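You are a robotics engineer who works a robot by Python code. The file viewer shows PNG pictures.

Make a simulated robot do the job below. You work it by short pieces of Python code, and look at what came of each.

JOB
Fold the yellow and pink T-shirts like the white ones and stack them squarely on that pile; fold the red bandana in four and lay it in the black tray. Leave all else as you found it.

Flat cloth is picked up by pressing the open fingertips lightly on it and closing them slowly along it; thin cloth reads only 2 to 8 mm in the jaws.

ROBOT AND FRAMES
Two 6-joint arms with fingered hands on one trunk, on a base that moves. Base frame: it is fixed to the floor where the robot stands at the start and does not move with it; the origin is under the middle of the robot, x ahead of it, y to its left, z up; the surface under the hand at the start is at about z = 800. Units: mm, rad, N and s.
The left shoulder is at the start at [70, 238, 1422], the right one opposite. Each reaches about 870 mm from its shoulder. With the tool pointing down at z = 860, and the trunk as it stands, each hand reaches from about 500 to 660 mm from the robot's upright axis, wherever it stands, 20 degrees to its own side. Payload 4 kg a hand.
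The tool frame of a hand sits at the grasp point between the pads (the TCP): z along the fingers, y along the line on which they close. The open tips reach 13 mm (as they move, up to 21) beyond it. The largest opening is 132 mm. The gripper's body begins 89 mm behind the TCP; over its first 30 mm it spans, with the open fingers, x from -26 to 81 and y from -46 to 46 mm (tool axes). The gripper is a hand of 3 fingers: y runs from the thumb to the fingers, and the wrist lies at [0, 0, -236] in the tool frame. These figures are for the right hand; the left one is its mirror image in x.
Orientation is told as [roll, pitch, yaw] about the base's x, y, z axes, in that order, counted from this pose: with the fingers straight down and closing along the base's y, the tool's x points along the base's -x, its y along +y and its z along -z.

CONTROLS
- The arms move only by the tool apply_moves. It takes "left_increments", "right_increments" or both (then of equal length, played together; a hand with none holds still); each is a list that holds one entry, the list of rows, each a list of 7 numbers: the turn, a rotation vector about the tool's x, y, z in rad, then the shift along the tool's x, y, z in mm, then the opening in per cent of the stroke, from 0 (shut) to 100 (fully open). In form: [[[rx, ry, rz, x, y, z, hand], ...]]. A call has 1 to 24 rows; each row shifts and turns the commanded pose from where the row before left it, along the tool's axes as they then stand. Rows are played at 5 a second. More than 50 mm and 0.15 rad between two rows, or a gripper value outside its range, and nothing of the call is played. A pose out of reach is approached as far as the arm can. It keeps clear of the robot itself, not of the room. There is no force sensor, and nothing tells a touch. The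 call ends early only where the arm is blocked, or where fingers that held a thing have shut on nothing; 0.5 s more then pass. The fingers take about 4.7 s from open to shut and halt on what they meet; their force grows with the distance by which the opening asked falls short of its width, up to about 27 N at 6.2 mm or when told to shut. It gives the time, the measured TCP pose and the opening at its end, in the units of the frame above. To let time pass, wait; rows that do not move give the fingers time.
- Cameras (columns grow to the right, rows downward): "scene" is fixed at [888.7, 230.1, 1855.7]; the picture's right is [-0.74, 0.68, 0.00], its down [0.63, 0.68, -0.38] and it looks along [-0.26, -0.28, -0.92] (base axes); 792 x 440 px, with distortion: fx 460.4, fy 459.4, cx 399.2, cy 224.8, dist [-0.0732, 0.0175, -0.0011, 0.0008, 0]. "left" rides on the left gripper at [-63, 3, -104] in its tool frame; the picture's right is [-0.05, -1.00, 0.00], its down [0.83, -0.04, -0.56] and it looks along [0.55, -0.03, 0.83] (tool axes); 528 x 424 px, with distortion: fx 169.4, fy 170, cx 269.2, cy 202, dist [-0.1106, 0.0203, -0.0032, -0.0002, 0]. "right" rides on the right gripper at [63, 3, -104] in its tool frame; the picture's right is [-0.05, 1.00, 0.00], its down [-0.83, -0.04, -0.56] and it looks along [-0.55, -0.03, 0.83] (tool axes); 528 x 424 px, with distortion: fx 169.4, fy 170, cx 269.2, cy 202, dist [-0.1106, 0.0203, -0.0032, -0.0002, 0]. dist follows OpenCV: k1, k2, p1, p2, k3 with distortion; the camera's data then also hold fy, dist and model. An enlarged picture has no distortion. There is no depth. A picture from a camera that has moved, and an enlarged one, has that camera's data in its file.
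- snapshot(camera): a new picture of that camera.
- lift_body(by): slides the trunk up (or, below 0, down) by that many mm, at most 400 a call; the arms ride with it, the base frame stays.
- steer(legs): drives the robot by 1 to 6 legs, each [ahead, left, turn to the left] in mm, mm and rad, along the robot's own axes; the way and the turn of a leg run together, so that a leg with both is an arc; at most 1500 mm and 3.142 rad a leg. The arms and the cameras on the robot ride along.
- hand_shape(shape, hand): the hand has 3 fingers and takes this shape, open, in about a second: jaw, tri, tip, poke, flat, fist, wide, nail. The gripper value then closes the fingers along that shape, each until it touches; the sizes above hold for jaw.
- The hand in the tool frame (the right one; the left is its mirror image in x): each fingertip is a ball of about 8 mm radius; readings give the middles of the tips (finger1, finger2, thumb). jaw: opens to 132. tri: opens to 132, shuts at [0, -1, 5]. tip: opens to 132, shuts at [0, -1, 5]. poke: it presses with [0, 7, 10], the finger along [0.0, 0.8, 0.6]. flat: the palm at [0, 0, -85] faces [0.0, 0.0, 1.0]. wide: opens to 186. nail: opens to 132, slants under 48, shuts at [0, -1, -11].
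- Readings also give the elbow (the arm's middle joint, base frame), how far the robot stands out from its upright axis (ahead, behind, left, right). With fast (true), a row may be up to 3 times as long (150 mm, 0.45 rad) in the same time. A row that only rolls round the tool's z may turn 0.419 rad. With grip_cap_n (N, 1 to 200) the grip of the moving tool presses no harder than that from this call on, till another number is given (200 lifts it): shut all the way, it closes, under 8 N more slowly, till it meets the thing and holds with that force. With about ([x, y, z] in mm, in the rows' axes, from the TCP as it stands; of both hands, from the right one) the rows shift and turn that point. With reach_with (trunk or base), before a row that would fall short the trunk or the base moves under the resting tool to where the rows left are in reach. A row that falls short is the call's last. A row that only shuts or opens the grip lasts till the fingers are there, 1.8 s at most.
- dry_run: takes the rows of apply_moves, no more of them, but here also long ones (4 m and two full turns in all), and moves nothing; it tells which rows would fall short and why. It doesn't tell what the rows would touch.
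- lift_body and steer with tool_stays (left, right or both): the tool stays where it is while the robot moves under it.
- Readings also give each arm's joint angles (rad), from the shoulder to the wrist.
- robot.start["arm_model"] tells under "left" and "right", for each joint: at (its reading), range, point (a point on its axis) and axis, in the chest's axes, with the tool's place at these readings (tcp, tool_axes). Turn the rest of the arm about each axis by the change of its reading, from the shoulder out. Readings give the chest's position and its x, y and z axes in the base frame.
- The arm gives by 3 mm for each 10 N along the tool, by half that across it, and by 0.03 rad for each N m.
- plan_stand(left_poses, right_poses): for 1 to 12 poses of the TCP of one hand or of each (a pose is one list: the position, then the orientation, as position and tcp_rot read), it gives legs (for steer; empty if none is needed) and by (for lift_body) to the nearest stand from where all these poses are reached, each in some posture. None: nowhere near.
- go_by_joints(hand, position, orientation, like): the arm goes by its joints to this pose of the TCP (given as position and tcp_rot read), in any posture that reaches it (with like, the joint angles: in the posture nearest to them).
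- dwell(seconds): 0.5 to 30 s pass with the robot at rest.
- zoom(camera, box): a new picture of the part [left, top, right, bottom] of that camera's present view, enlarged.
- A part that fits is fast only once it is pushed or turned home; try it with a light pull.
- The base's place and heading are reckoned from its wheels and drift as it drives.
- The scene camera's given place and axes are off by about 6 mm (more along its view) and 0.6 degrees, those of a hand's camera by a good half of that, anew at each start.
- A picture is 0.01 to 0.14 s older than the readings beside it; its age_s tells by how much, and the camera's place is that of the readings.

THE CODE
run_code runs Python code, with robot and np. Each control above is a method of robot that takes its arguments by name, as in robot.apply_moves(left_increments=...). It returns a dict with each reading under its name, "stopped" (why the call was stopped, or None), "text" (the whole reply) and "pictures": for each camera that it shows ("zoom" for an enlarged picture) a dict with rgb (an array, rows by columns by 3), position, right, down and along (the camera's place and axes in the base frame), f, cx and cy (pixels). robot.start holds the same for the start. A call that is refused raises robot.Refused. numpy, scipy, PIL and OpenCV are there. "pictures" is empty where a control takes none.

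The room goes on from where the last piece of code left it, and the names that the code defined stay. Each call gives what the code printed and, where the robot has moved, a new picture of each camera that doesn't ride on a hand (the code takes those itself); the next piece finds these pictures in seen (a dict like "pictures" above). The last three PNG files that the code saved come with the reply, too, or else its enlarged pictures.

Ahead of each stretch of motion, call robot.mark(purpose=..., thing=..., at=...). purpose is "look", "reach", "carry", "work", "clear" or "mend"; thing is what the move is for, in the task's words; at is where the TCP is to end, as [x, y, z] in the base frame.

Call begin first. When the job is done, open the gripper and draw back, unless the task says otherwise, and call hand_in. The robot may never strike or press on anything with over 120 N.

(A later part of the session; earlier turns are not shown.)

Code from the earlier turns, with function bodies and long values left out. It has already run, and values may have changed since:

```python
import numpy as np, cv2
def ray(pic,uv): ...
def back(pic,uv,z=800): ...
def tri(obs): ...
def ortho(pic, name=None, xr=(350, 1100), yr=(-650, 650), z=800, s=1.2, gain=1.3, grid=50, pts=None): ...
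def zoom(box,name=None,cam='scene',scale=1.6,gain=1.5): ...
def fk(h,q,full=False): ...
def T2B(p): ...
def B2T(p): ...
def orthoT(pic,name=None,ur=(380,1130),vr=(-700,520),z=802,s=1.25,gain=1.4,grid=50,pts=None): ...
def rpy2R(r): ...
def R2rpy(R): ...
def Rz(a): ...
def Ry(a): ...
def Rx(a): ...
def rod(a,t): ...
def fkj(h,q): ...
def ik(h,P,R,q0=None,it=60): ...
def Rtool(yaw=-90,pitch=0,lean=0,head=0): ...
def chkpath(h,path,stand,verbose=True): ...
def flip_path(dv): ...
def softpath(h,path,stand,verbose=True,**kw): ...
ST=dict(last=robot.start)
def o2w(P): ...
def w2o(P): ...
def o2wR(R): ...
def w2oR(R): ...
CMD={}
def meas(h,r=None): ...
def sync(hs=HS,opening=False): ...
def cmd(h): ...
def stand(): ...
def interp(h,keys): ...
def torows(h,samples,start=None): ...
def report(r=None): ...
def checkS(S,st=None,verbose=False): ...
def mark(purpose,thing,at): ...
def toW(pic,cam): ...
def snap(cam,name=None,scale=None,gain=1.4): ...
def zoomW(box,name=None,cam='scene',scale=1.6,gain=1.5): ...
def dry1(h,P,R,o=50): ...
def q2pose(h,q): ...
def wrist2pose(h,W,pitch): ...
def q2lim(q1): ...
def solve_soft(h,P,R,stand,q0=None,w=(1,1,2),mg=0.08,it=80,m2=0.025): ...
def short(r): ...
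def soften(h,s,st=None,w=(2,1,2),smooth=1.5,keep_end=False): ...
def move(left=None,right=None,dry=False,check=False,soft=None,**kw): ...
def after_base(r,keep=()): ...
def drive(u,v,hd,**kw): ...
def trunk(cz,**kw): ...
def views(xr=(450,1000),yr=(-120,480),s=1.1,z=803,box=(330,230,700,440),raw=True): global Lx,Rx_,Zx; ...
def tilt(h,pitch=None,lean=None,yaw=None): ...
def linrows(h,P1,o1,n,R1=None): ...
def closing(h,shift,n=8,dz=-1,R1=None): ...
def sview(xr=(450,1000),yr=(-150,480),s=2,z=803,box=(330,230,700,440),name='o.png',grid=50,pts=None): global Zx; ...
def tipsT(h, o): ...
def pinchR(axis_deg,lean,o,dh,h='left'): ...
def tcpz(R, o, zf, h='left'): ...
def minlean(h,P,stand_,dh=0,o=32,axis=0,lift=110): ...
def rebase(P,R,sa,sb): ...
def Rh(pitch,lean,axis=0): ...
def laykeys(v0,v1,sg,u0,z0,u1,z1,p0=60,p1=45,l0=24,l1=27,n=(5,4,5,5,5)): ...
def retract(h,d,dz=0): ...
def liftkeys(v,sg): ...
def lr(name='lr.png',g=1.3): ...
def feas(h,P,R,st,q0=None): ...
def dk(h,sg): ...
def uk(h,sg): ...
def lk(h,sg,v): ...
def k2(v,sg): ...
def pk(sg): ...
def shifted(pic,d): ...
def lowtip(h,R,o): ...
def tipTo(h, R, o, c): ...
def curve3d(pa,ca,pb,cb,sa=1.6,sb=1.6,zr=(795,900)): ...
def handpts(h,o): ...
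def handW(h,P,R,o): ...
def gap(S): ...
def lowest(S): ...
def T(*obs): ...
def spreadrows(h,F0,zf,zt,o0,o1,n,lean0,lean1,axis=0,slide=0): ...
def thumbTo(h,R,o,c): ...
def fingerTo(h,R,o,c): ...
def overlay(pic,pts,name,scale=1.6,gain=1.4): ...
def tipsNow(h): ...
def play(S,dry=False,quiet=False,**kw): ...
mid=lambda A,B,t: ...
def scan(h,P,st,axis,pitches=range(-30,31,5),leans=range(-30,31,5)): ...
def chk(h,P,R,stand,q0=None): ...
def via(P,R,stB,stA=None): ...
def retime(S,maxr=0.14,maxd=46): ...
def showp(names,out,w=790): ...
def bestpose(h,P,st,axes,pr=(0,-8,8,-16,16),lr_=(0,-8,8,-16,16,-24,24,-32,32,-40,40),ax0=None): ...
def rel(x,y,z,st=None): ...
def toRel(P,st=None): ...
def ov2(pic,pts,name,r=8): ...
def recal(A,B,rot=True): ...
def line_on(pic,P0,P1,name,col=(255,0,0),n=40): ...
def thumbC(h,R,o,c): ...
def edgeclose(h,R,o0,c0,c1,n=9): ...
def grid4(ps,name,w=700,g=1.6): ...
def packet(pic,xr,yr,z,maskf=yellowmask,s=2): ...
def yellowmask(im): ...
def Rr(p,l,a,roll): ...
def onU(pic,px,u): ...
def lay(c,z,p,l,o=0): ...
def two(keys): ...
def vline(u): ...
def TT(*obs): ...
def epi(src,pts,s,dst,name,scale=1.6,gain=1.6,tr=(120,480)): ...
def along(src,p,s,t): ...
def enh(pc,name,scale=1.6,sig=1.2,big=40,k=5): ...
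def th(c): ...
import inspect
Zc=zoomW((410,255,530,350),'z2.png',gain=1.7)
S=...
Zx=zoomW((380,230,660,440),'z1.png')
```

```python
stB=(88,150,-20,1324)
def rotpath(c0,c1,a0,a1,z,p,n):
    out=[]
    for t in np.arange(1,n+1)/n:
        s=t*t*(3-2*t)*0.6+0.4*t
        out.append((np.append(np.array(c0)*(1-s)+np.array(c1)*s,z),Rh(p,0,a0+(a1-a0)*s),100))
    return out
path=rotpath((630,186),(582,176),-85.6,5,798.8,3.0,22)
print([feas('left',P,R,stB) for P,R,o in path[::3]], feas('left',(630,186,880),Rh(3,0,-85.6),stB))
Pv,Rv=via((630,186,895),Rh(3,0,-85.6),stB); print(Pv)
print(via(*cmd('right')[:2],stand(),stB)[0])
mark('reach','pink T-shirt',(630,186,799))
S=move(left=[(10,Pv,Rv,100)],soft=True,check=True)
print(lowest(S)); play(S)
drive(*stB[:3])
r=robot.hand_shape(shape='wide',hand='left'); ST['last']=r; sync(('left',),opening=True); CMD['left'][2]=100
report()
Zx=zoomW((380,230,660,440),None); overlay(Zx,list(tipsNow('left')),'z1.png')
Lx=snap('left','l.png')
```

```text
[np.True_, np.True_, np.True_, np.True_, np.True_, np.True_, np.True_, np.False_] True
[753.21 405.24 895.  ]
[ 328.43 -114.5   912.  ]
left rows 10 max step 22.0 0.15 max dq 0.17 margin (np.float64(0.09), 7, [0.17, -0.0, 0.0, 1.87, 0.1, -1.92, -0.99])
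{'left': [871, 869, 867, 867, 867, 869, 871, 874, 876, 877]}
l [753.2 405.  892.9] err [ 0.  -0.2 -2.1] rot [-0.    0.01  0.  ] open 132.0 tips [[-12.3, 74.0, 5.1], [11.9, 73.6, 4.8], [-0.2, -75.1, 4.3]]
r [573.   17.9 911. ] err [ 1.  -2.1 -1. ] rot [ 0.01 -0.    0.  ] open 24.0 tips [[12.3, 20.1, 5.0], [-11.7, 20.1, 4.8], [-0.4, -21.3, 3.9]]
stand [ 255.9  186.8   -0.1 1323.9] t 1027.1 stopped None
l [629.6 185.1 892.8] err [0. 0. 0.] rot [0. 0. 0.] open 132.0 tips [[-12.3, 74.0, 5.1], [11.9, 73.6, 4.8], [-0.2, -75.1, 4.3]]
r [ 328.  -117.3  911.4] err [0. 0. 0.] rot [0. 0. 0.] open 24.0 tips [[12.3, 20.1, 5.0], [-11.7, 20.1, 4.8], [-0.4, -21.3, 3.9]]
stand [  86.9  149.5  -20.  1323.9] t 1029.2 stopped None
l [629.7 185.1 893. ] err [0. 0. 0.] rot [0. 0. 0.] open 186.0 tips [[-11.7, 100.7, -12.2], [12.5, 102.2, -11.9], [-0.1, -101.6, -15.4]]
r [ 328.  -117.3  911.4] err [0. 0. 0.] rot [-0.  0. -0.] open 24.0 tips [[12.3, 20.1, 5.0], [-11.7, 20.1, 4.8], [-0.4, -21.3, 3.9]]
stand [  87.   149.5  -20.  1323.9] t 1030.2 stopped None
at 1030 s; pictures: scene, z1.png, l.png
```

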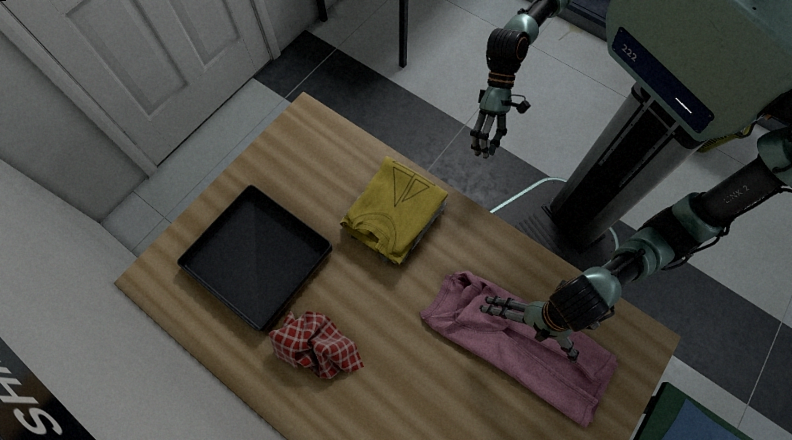

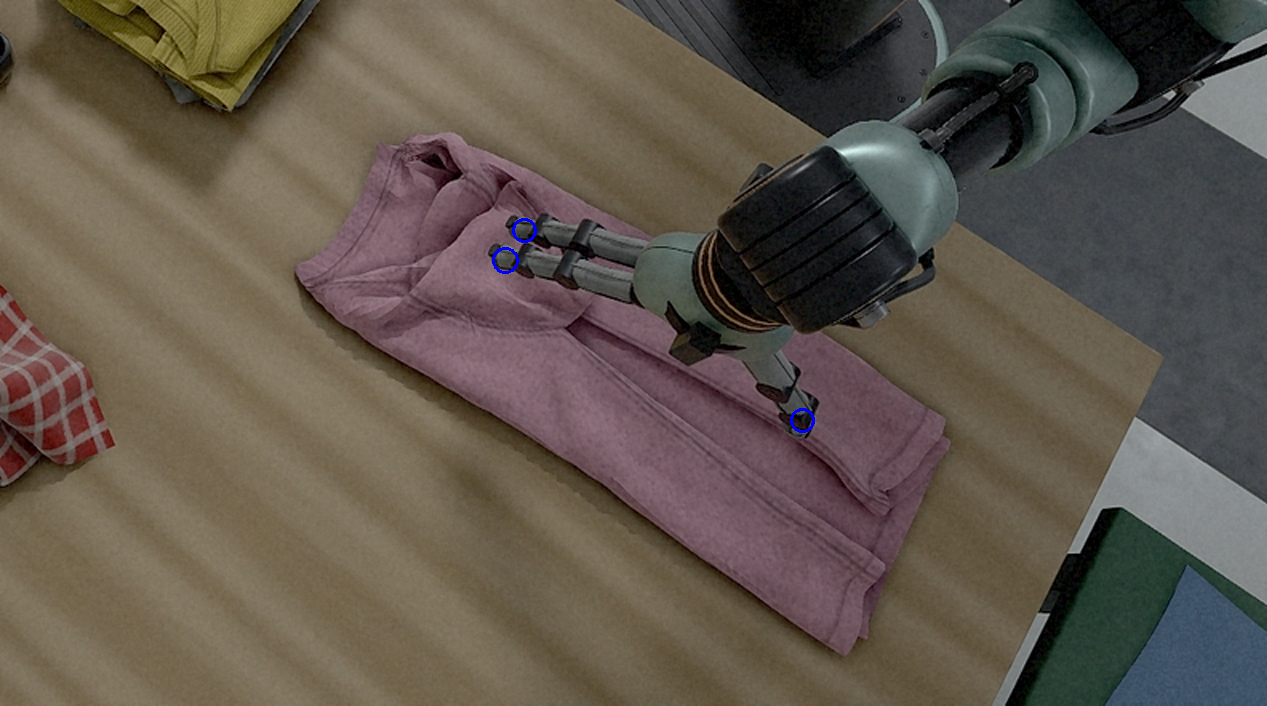

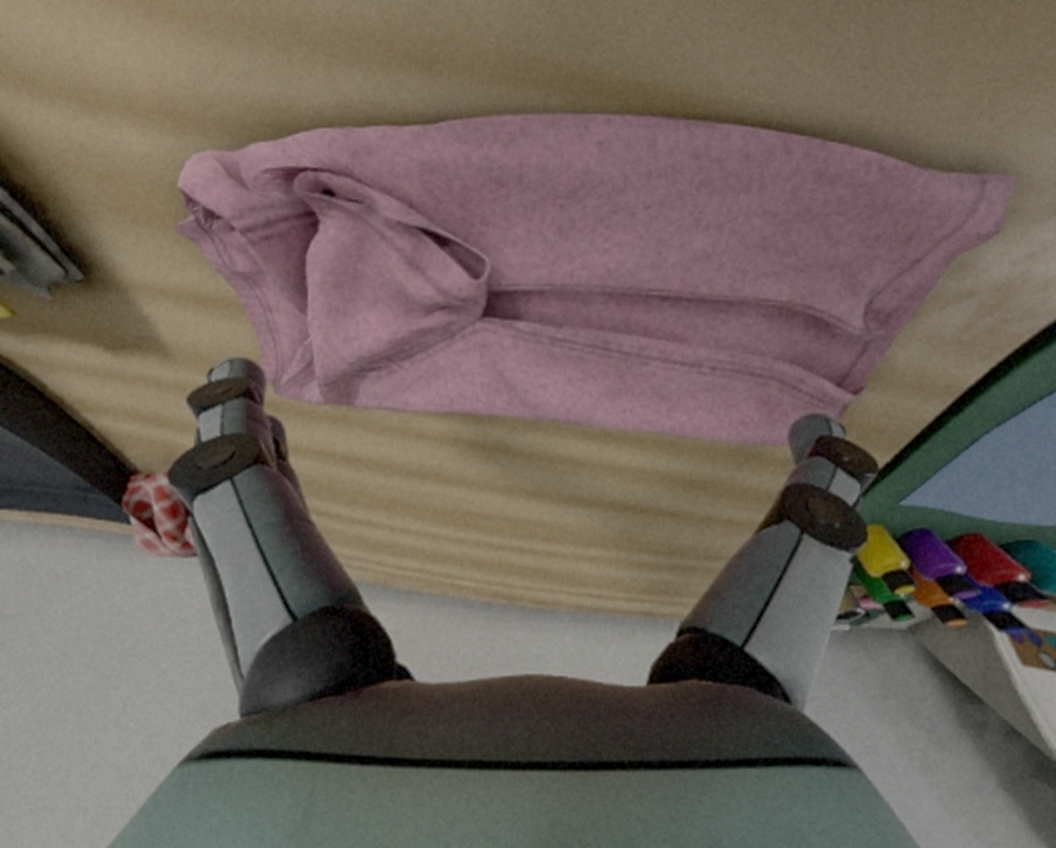

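```python
print(feas('left',(582,192,798.8),Rh(3,0,5),stand()))
R0=Rh(3,0,-85.6)
move(left=[(6,(630,186,806),R0,100),(2,(630,186,798.8),R0,100)],soft=False)
print(tipsNow('left'))
mark('work','pink T-shirt',(582,192,799))
S={'left':rotpath((630,186),(598,192),-85.6,-4,798.8,3.0,18)}
checkS(S); play(S)
Zx=zoomW((380,200,700,440),'z1.png')
a=ortho(Zx,'a.png',xr=(340,860),yr=(0,400),z=808,s=2,gain=1.6)
```

```text
True
left rows 8 max step 18.5 0.02 max dq 0.06 margin (np.float64(0.12), 0, [0.24, -0.04, 0.0, 1.74, -0.02, -1.88, -1.14])
l [630.1 186.2 799.2] err [0.1 0.2 0.4] rot [ 0. -0. -0.] open 185.8 tips [[-11.8, 101.8, -13.3], [11.4, 103.7, -12.4], [-0.2, -102.6, -15.2]]
r [ 327.8 -117.3  911.4] err [-0.2 -0.1  0. ] rot [0. 0. 0.] open 24.0 tips [[12.3, 20.1, 5.0], [-11.7, 20.1, 4.8], [-0.4, -21.3, 3.9]]
stand [  87.   149.5  -20.  1324. ] t 1032.2 stopped None
[[625.99  84.57 817.45]
 [649.27  84.4  816.69]
 [622.06 289.11 809.36]]
left rows 18 max step 2.3 0.103 max dq 0.1 margin (np.float64(0.08), 16, [0.12, -0.08, 0.0, 1.61, -0.09, -1.69, 0.24])
l [597.6 191.7 799.1] err [-0.4 -0.3  0.3] rot [-0.    0.01 -0.  ] open 185.5 tips [[-11.8, 101.8, -13.3], [11.4, 103.7, -12.4], [-0.2, -102.6, -15.2]]
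r [ 327.8 -117.2  911.5] err [-0.2  0.   0.1] rot [0. 0. 0.] open 24.0 tips [[12.3, 20.1, 5.0], [-11.7, 20.1, 4.8], [-0.4, -21.3, 3.9]]
stand [  87.   149.5  -20.  1324. ] t 1036.1 stopped None
at 1036 s; pictures: scene, z1.png, a.png
```

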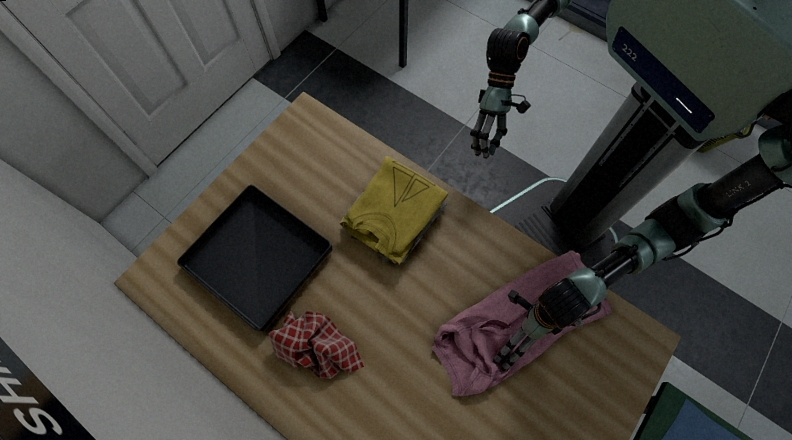

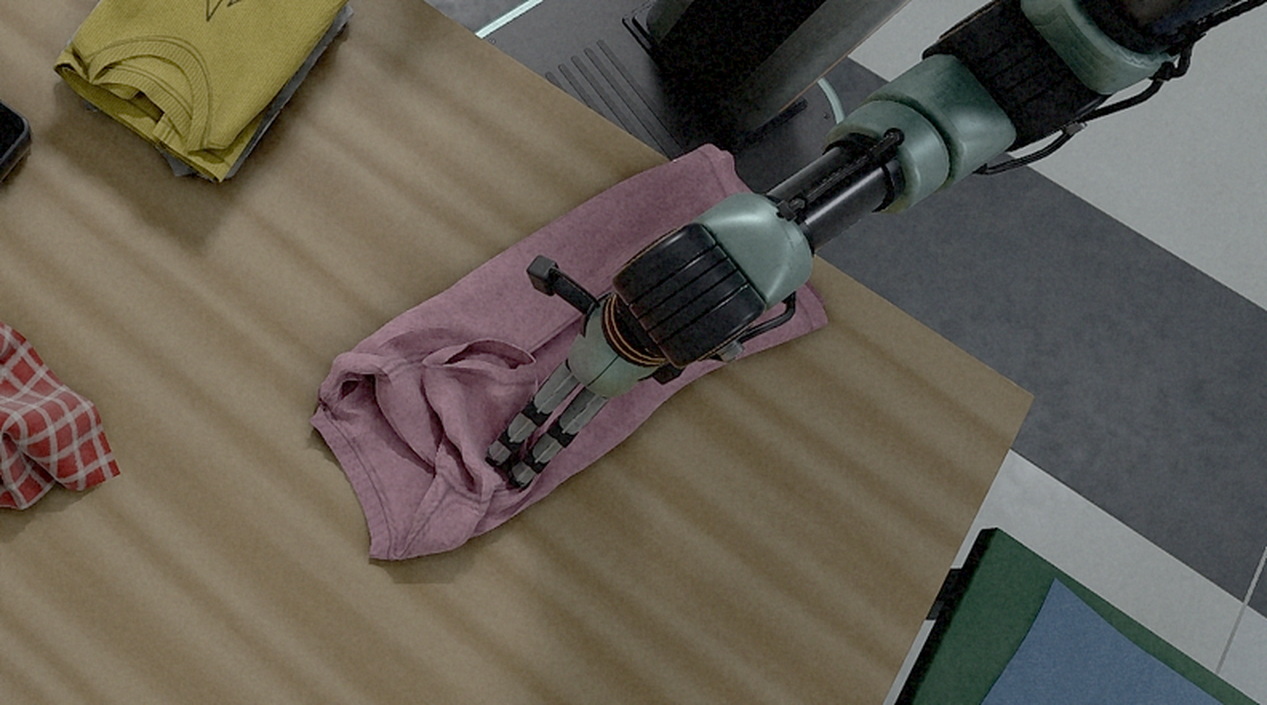

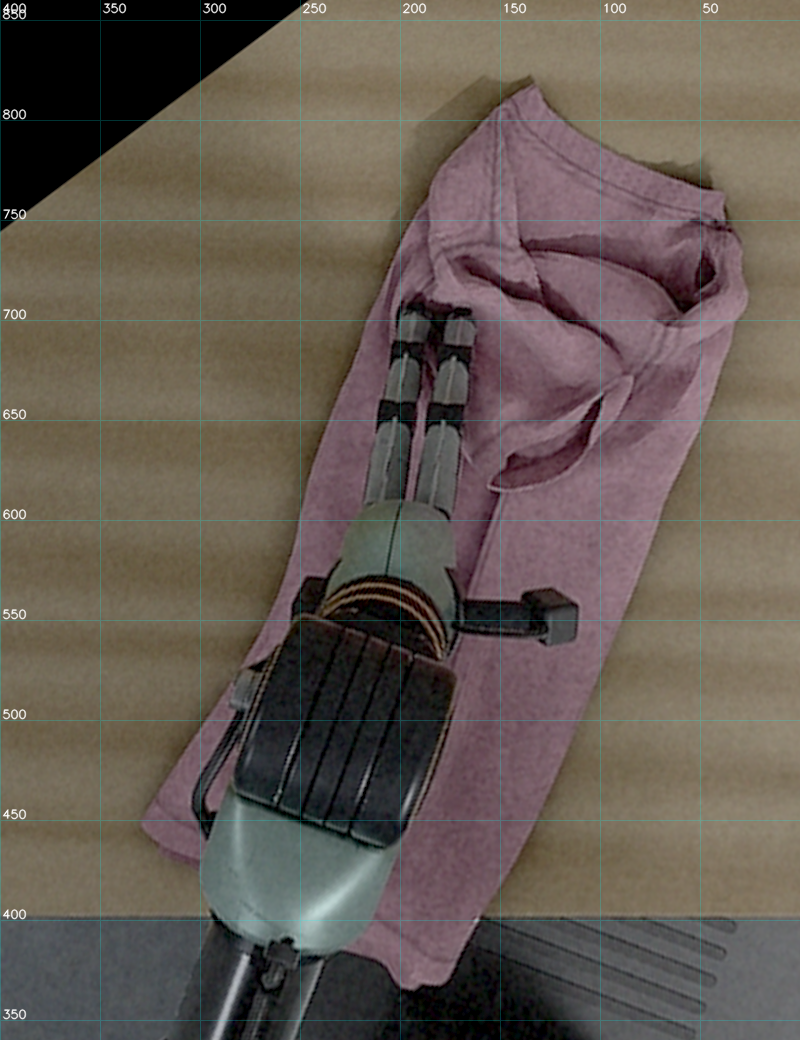

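```python
mark('mend','pink T-shirt',(586,168,799))
S={'left':rotpath((598,192),(587,168),-4,-19,798.8,3.0,8)}
checkS(S); 
S={'left':soften('left',S['left'])}; play(S)
Zx=zoomW((380,200,700,440),'z1.png')
a=ortho(Zx,'a.png',xr=(340,860),yr=(0,400),z=808,s=2,gain=1.6)
Lx=snap('left','l.png')
```

```text
left rows 8 max step 4.2 0.042 max dq 0.04 margin (np.float64(0.01), 7, [0.11, -0.15, 0.0, 1.62, -0.15, -1.68, 0.01])
l [587.4 168.3 799.2] err [0.4 0.3 0.4] rot [0.01 0.01 0.  ] open 185.8 tips [[-11.8, 101.8, -13.3], [11.4, 103.7, -12.4], [-0.2, -102.6, -15.2]]
r [ 328.1 -117.3  911.3] err [ 0.1 -0.  -0.1] rot [-0.  0. -0.] open 24.0 tips [[12.3, 20.1, 5.0], [-11.7, 20.1, 4.8], [-0.4, -21.3, 3.9]]
stand [  87.   149.5  -20.  1323.9] t 1038.4 stopped None
at 1038 s; pictures: scene, z1.png, a.png, l.png
```

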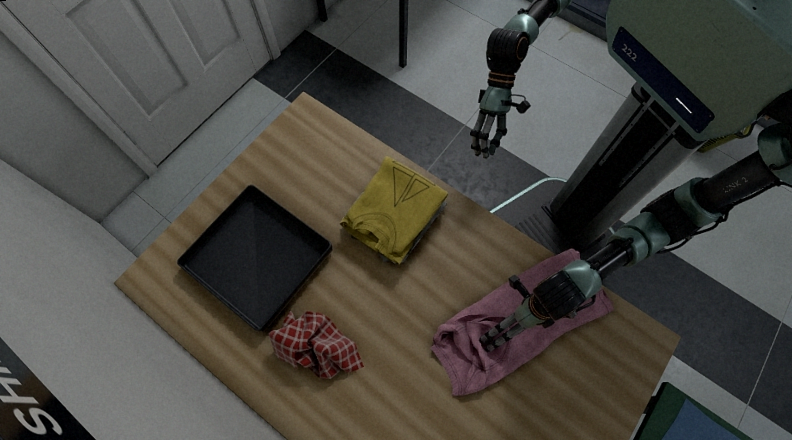

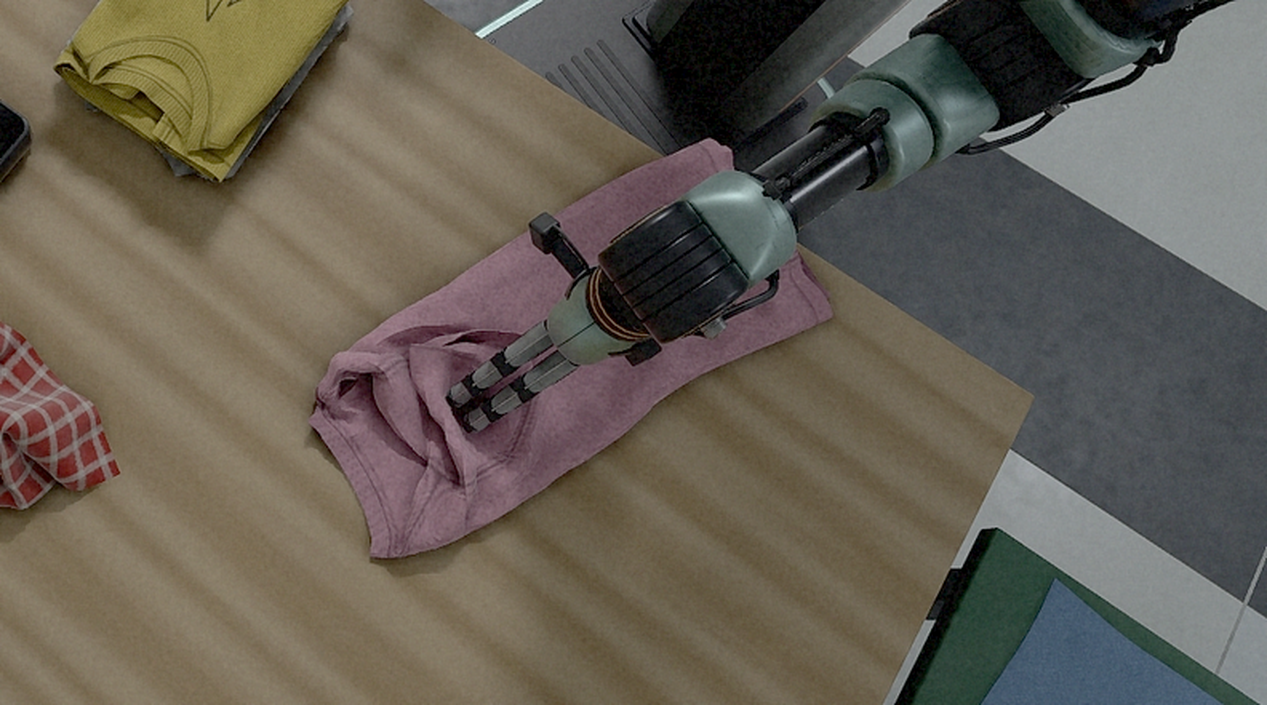

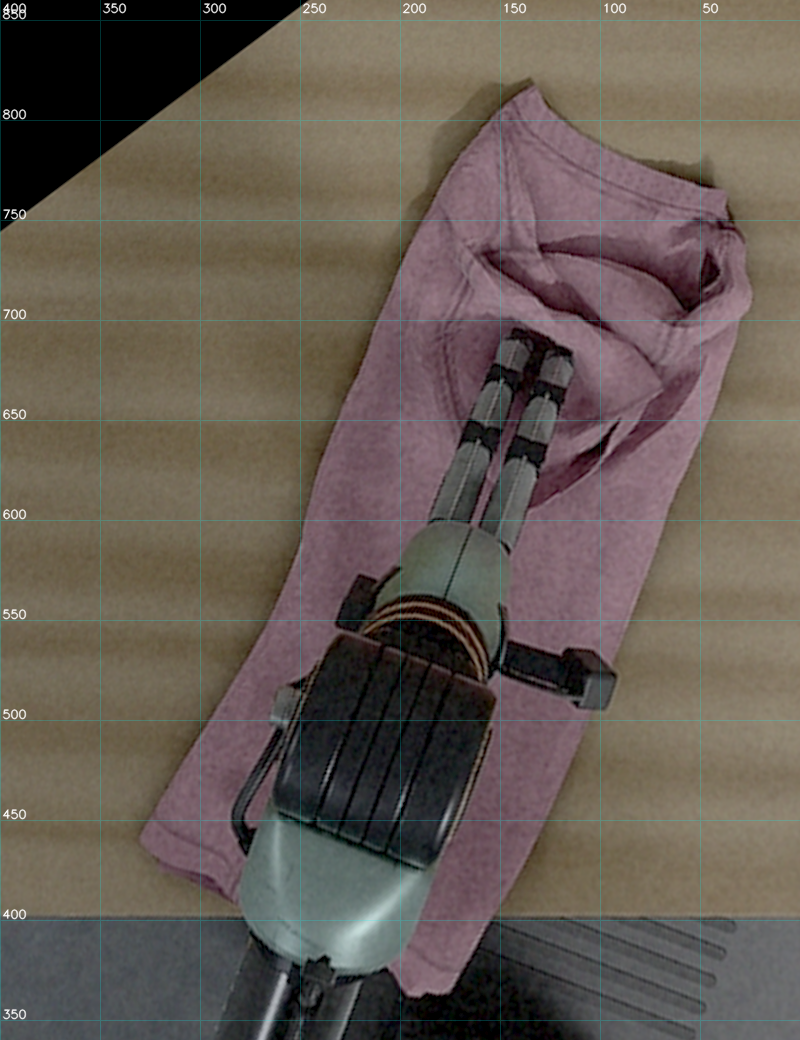

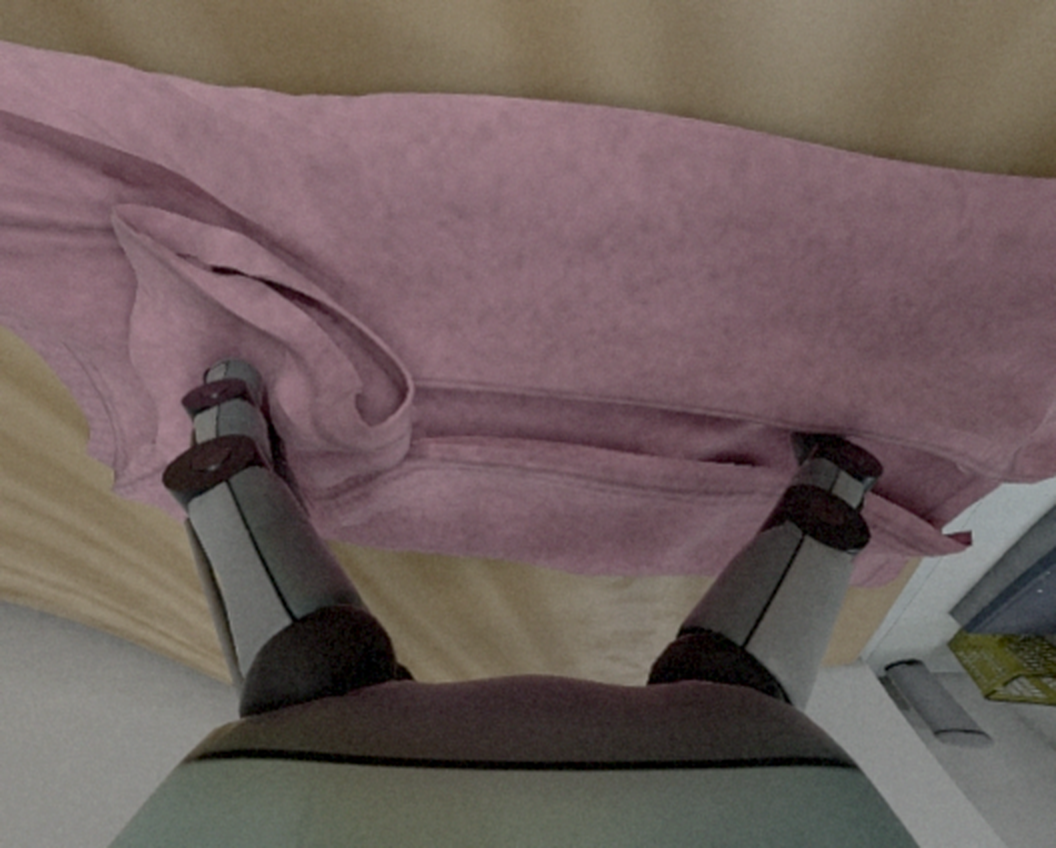

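```python
mark('work','pink T-shirt',(578,195,796))
s=[(np.array([587,168.5,797.0]),Rh(2.3,0,-19),100),(np.array([587,169,796.0]),Rh(1.7,0,-19),100)]+rotpath((587,169),(582,196),-19,6,796.0,1.7,10)
S={'left':soften('left',s)}; checkS(S); play(S)
print(tipsNow('left'))
Zx=zoomW((380,200,700,440),'z1.png')
a=ortho(Zx,'a.png',xr=(340,860),yr=(0,400),z=808,s=2,gain=1.6)
Lx=snap('left','l.png')
```

```text
left rows 12 max step 3.5 0.056 max dq 0.06 margin (np.float64(0.03), 0, [0.12, -0.13, 0.0, 1.6, -0.12, -1.69, 0.01])
l [582.8 194.9 798.1] err [ 0.8 -1.1  2.1] rot [-0. -0. -0.] open 183.3 tips [[-12.6, 100.4, -10.8], [12.5, 100.6, -10.8], [-0.2, -100.8, -14.5]]
r [ 327.7 -117.5  911.4] err [-0.3 -0.2  0. ] rot [0. 0. 0.] open 24.0 tips [[12.3, 20.1, 5.0], [-11.7, 20.1, 4.8], [-0.4, -21.3, 3.9]]
stand [  87.   149.5  -20.  1324. ] t 1041.3 stopped None
[[683.62 192.58 812.03]
 [681.26 217.57 811.99]
 [482.19 184.38 809.47]]
at 1042 s; pictures: scene, z1.png, a.png, l.png
```

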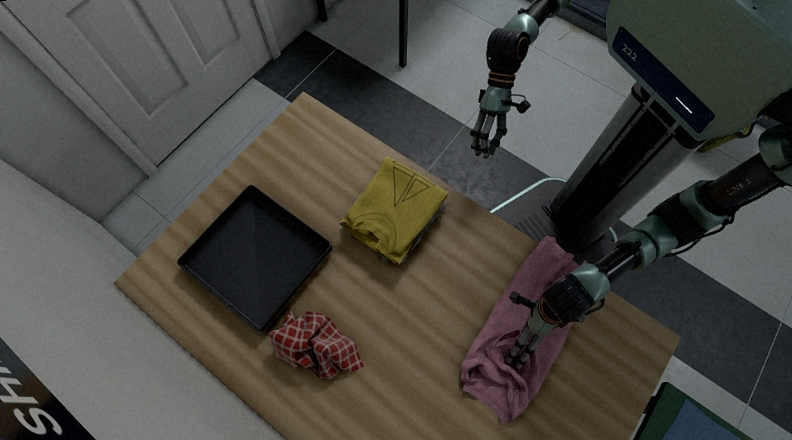

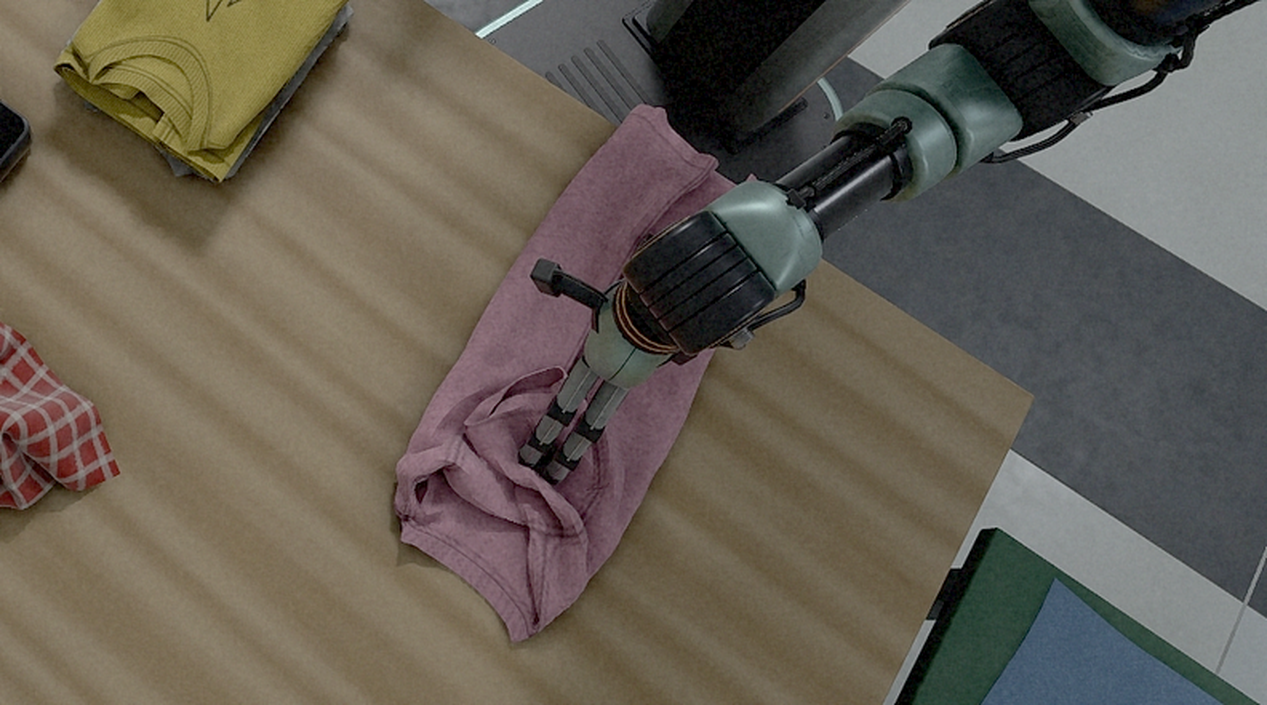

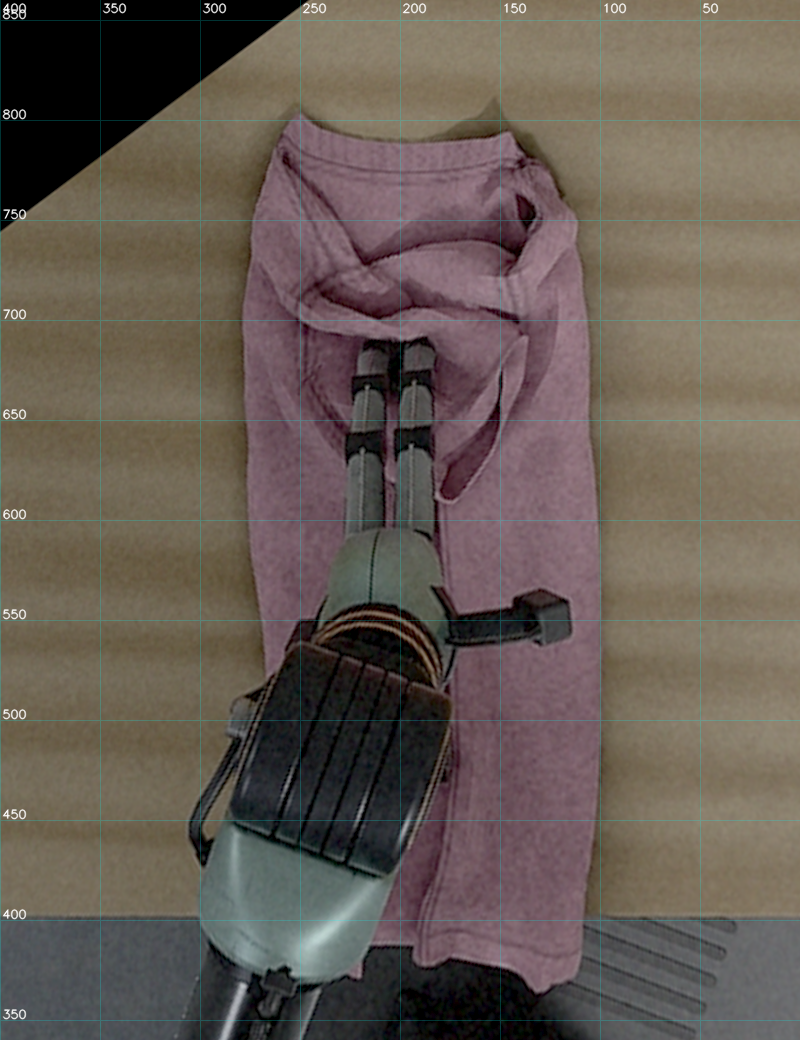

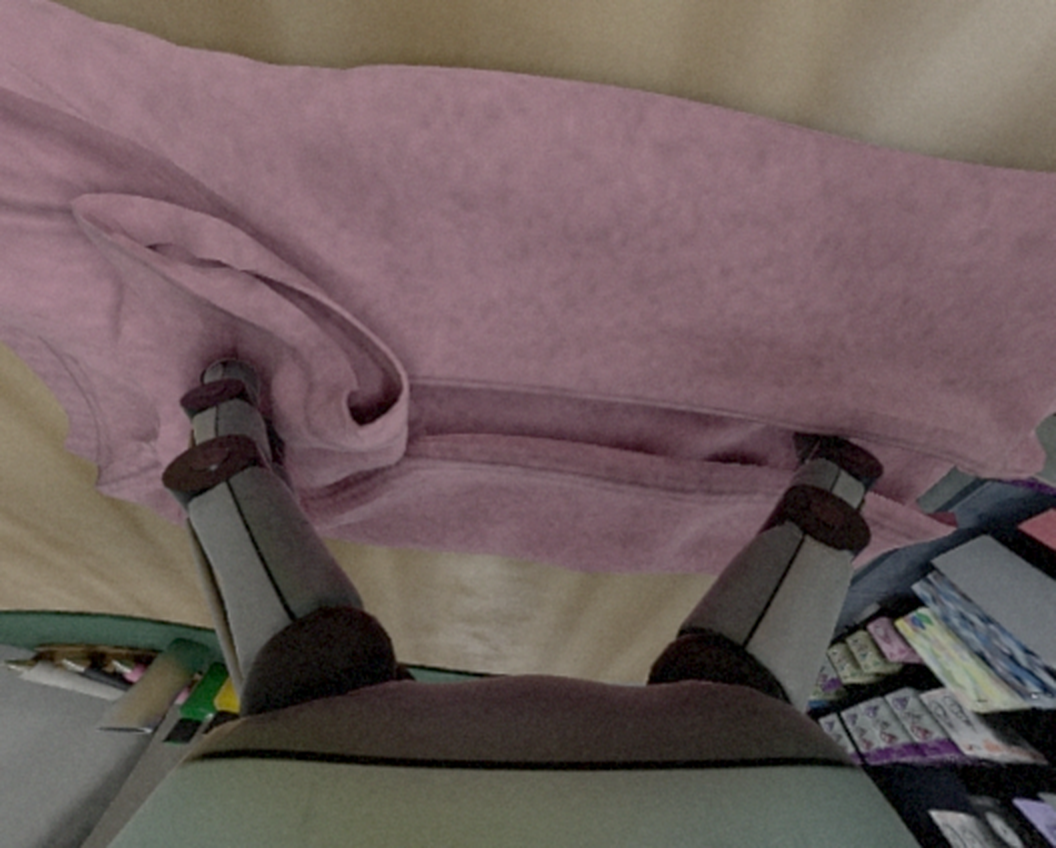

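```python
R0=cmd('left')[1]
move(left=[(3,(575,196,796),R0,100)])
mark('clear','pink T-shirt',(560,230,890))
S=move(left=[(2,(575,197.5,806),R0,100),(2,(575,199,830),R0,100),(4,(560,225,885),Rh(8,-4,4),100)],soft=True,check=True); play(S)
r=robot.hand_shape(shape='jaw',hand='left'); ST['last']=r; sync(('left',),opening=True); CMD['left'][2]=100
Zx=zoomW((380,200,700,440),'z1.png')
a=ortho(Zx,'a.png',xr=(340,860),yr=(0,400),z=808,s=2,gain=1.6)
Lx=snap('left','l.png')
```

```text
left rows 3 max step 3.0 0.0 max dq 0.01 margin (np.float64(0.07), 2, [0.06, -0.09, 0.0, 1.67, -0.11, -1.71, 0.44])
l [575.  195.5 797.3] err [-0.  -0.5  1.3] rot [-0. -0.  0.] open 185.2 tips [[-11.8, 103.1, -13.5], [12.4, 102.4, -12.4], [0.0, -100.5, -15.5]]
r [ 327.7 -117.4  911.5] err [-0.3 -0.1  0.1] rot [0. 0. 0.] open 24.0 tips [[12.3, 20.1, 5.0], [-11.7, 20.1, 4.8], [-0.4, -21.3, 3.9]]
stand [  87.   149.5  -20.  1324. ] t 1043.3 stopped None
left rows 8 max step 19.3 0.046 max dq 0.1 margin (np.float64(0.07), 3, [0.08, -0.09, 0.0, 1.77, -0.11, -1.82, 0.43])
l [559.8 224.7 885. ] err [-0.2 -0.3  0. ] rot [-0. -0.  0.] open 186.0 tips [[-11.8, 101.9, -13.0], [11.5, 103.5, -12.9], [-0.5, -102.3, -15.3]]
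r [ 327.7 -117.3  911.5] err [-0.3 -0.   0.1] rot [0. 0. 0.] open 24.0 tips [[12.3, 20.1, 5.0], [-11.7, 20.1, 4.8], [-0.4, -21.3, 3.9]]
stand [  87.   149.5  -20.1 1323.9] t 1045.5 stopped None
at 1046 s; pictures: scene, z1.png, a.png, l.png
```

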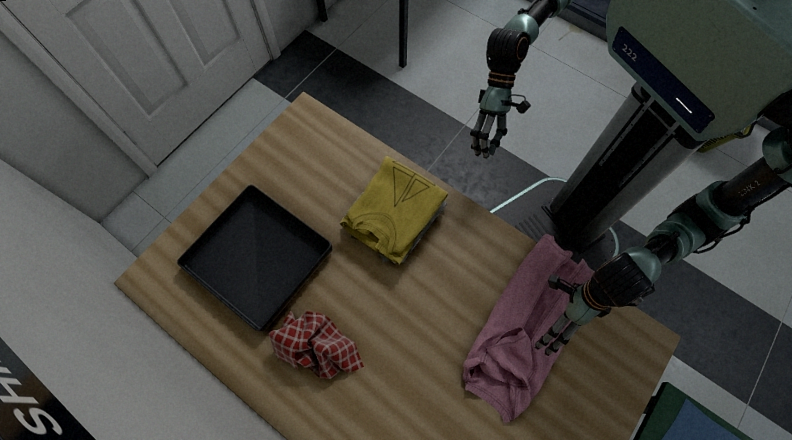

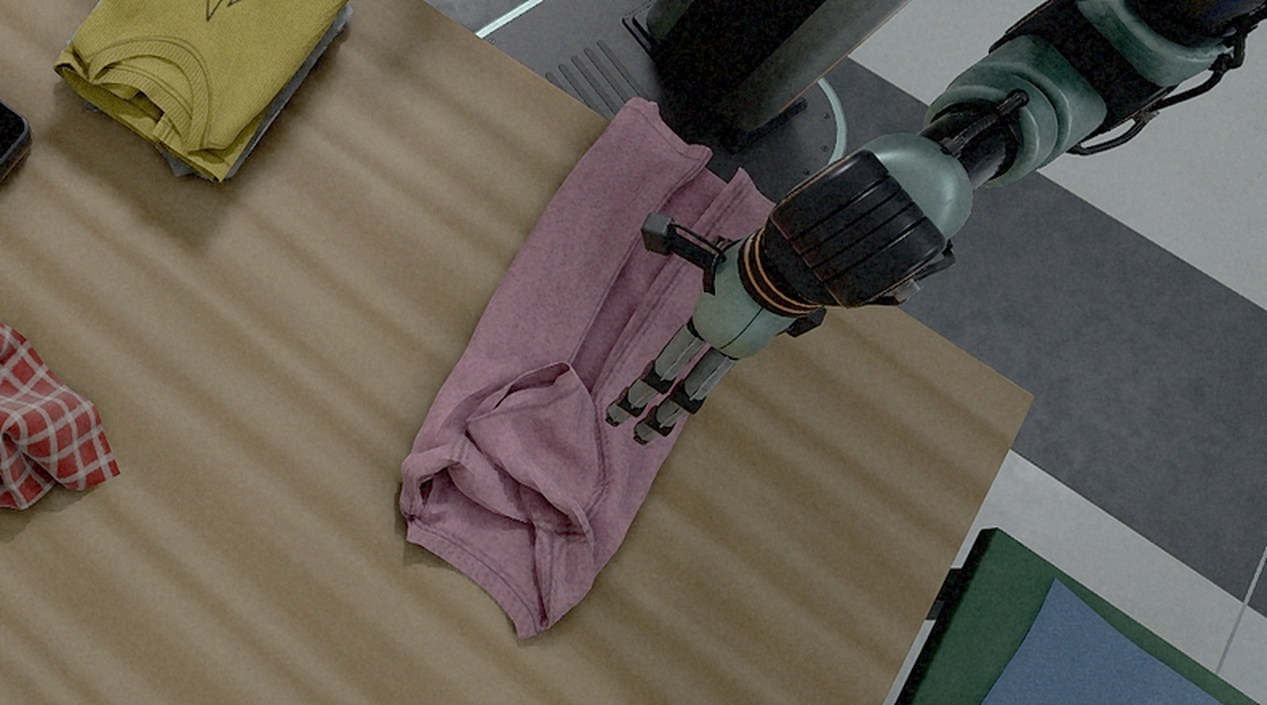

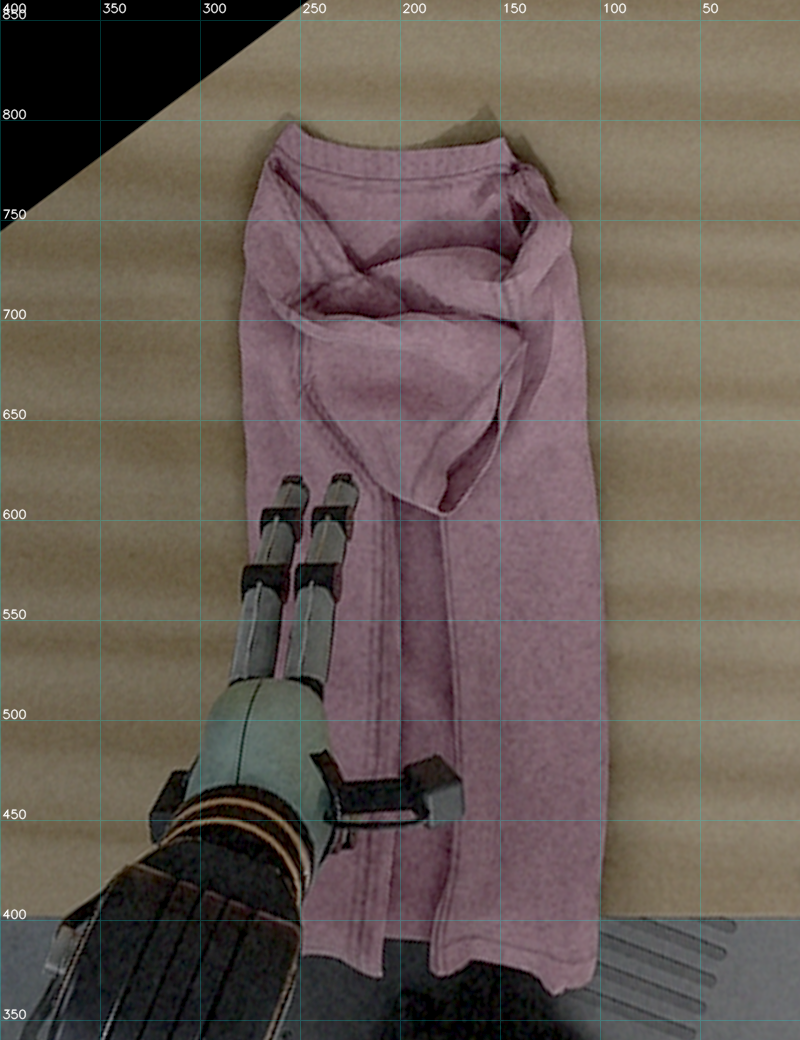

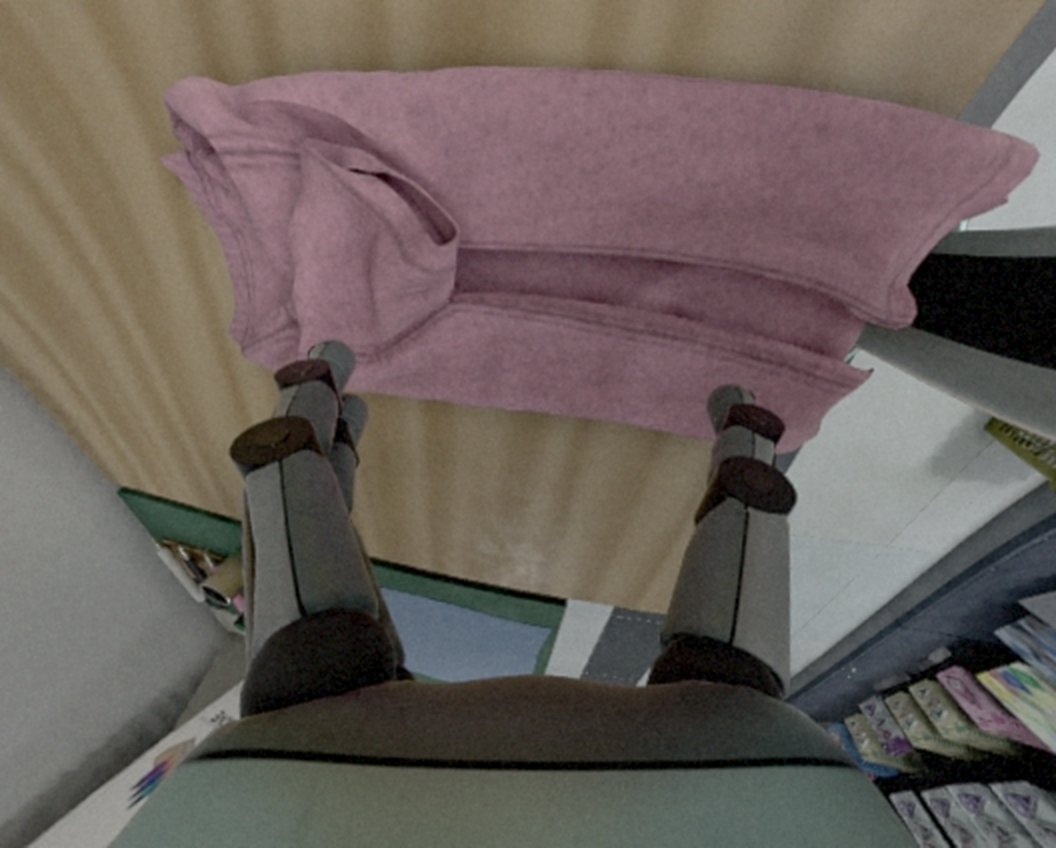

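```python
c=188; stB=(-55,c,0,1324)
RL=Rh(68,-37,0); RR=Rh(68,37,0)
PLv,RLv=via((312,c+62,895),RL,stB); PRv,RRv=via((312,c-62,895),RR,stB)
PLm,RLm=via((372,c+135,895),Rh(40,-22,10),stB)
print(PLv,PRv,PLm)
mark('reach','pink T-shirt',(387,c+60,800))
S=move(left=[(6,PLm,RLm,80/1.32),(6,PLv,RLv,70/1.32)],right=[(12,PRv,RRv,70/1.32)],soft=True,check=True)
print(gap(S),lowest(S)); play(S,dry=True)
```

```text
[453.03  82.03 895.  ] [410.56 -34.47 895.  ] [534.4  130.06 895.  ]
left rows 12 max step 20.1 0.157 max dq 0.25 margin (np.float64(0.01), 4, [-0.39, -0.15, 0.0, 2.23, 0.22, -1.22, -0.03])
right rows 12 max step 13.0 0.067 max dq 0.15 margin (np.float64(0.03), 10, [-0.69, -0.13, 0.0, 2.06, 1.21, -0.76, -1.26])
[309, 287, 262, 237, 214, 194, 177, 163, 141, 114, 94, 83] {'left': [860, 858, 855, 854, 853, 853, 850, 848, 847, 846, 842, 840], 'right': [886, 883, 880, 876, 872, 868, 863, 859, 854, 848, 844, 840]}
DRY: ['every row is in reach']
at 1046 s; pictures: scene
```

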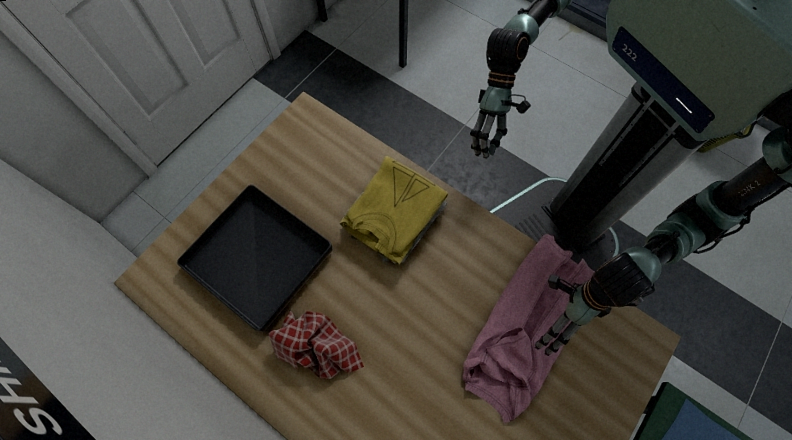

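```python
play(S)
drive(*stB[:3])
S=move(left=[(6,(316,c+60,803),RL,70/1.32)],right=[(6,(316,c-60,803),RR,70/1.32)],soft=False,check=True)
print(gap(S)); play(S)
Lx=snap('left');Rx_=snap('right');lr()
Zx=zoomW((510,200,650,320),None); overlay(Zx,list(tipsNow('left'))+list(tipsNow('right')),'z1.png')
print(tipsNow('left'),tipsNow('right'))
```

```text
l [452.4  82.8 894.9] err [-0.6  0.8 -0.1] rot [ 0.01 -0.   -0.  ] open 69.9 tips [[-13.3, 43.3, 4.5], [12.3, 42.3, 5.0], [0.2, -43.4, 3.1]]
r [410.1 -34.4 895.6] err [-0.4  0.1  0.6] rot [-0.   -0.   -0.01] open 68.9 tips [[12.4, 42.7, 5.0], [-12.4, 43.0, 5.9], [-1.2, -43.4, 4.2]]
stand [  87.   149.5  -20.  1323.9] t 1049.8 stopped None
l [310.  251.3 895.2] err [0. 0. 0.] rot [0. 0. 0.] open 69.9 tips [[-13.3, 43.3, 4.5], [12.3, 42.3, 5.0], [0.2, -43.4, 3.1]]
r [309.1 126.8 896. ] err [0. 0. 0.] rot [0. 0. 0.] open 69.1 tips [[12.4, 42.7, 5.0], [-12.4, 43.0, 5.9], [-1.2, -43.4, 4.2]]
stand [ -53.7  187.6   -0.  1323.9] t 1051.8 stopped None
left rows 6 max step 20.0 0.01 max dq 0.08 margin (np.float64(0.05), 4, [-0.58, -0.11, 0.0, 1.72, 1.52, -0.67, -1.64])
right rows 6 max step 20.2 0.008 max dq 0.08 margin (np.float64(0.02), 0, [-0.68, -0.14, 0.0, 2.01, 1.29, -0.75, -1.37])
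[83, 82, 81, 80, 79, 79]
l [317.2 247.5 802.9] err [ 1.2 -0.5 -0.1] rot [-0.  0. -0.] open 69.9 tips [[-13.3, 43.3, 4.5], [12.3, 42.3, 5.0], [0.2, -43.4, 3.1]]
r [316.7 128.2 802.1] err [ 0.7  0.2 -0.9] rot [ 0.  0. -0.] open 69.1 tips [[12.4, 42.7, 5.0], [-12.4, 43.0, 5.9], [0.3, -43.5, 3.4]]
stand [ -53.7  187.5   -0.  1323.9] t 1053.5 stopped None
[[329.44 234.28 844.7 ]
 [343.73 254.39 837.79]
 [303.31 245.78 761.72]] [[329.66 140.93 842.99]
 [344.23 121.66 837.3 ]
 [302.66 130.62 760.87]]
at 1053 s; pictures: scene, lr.png, z1.png
```

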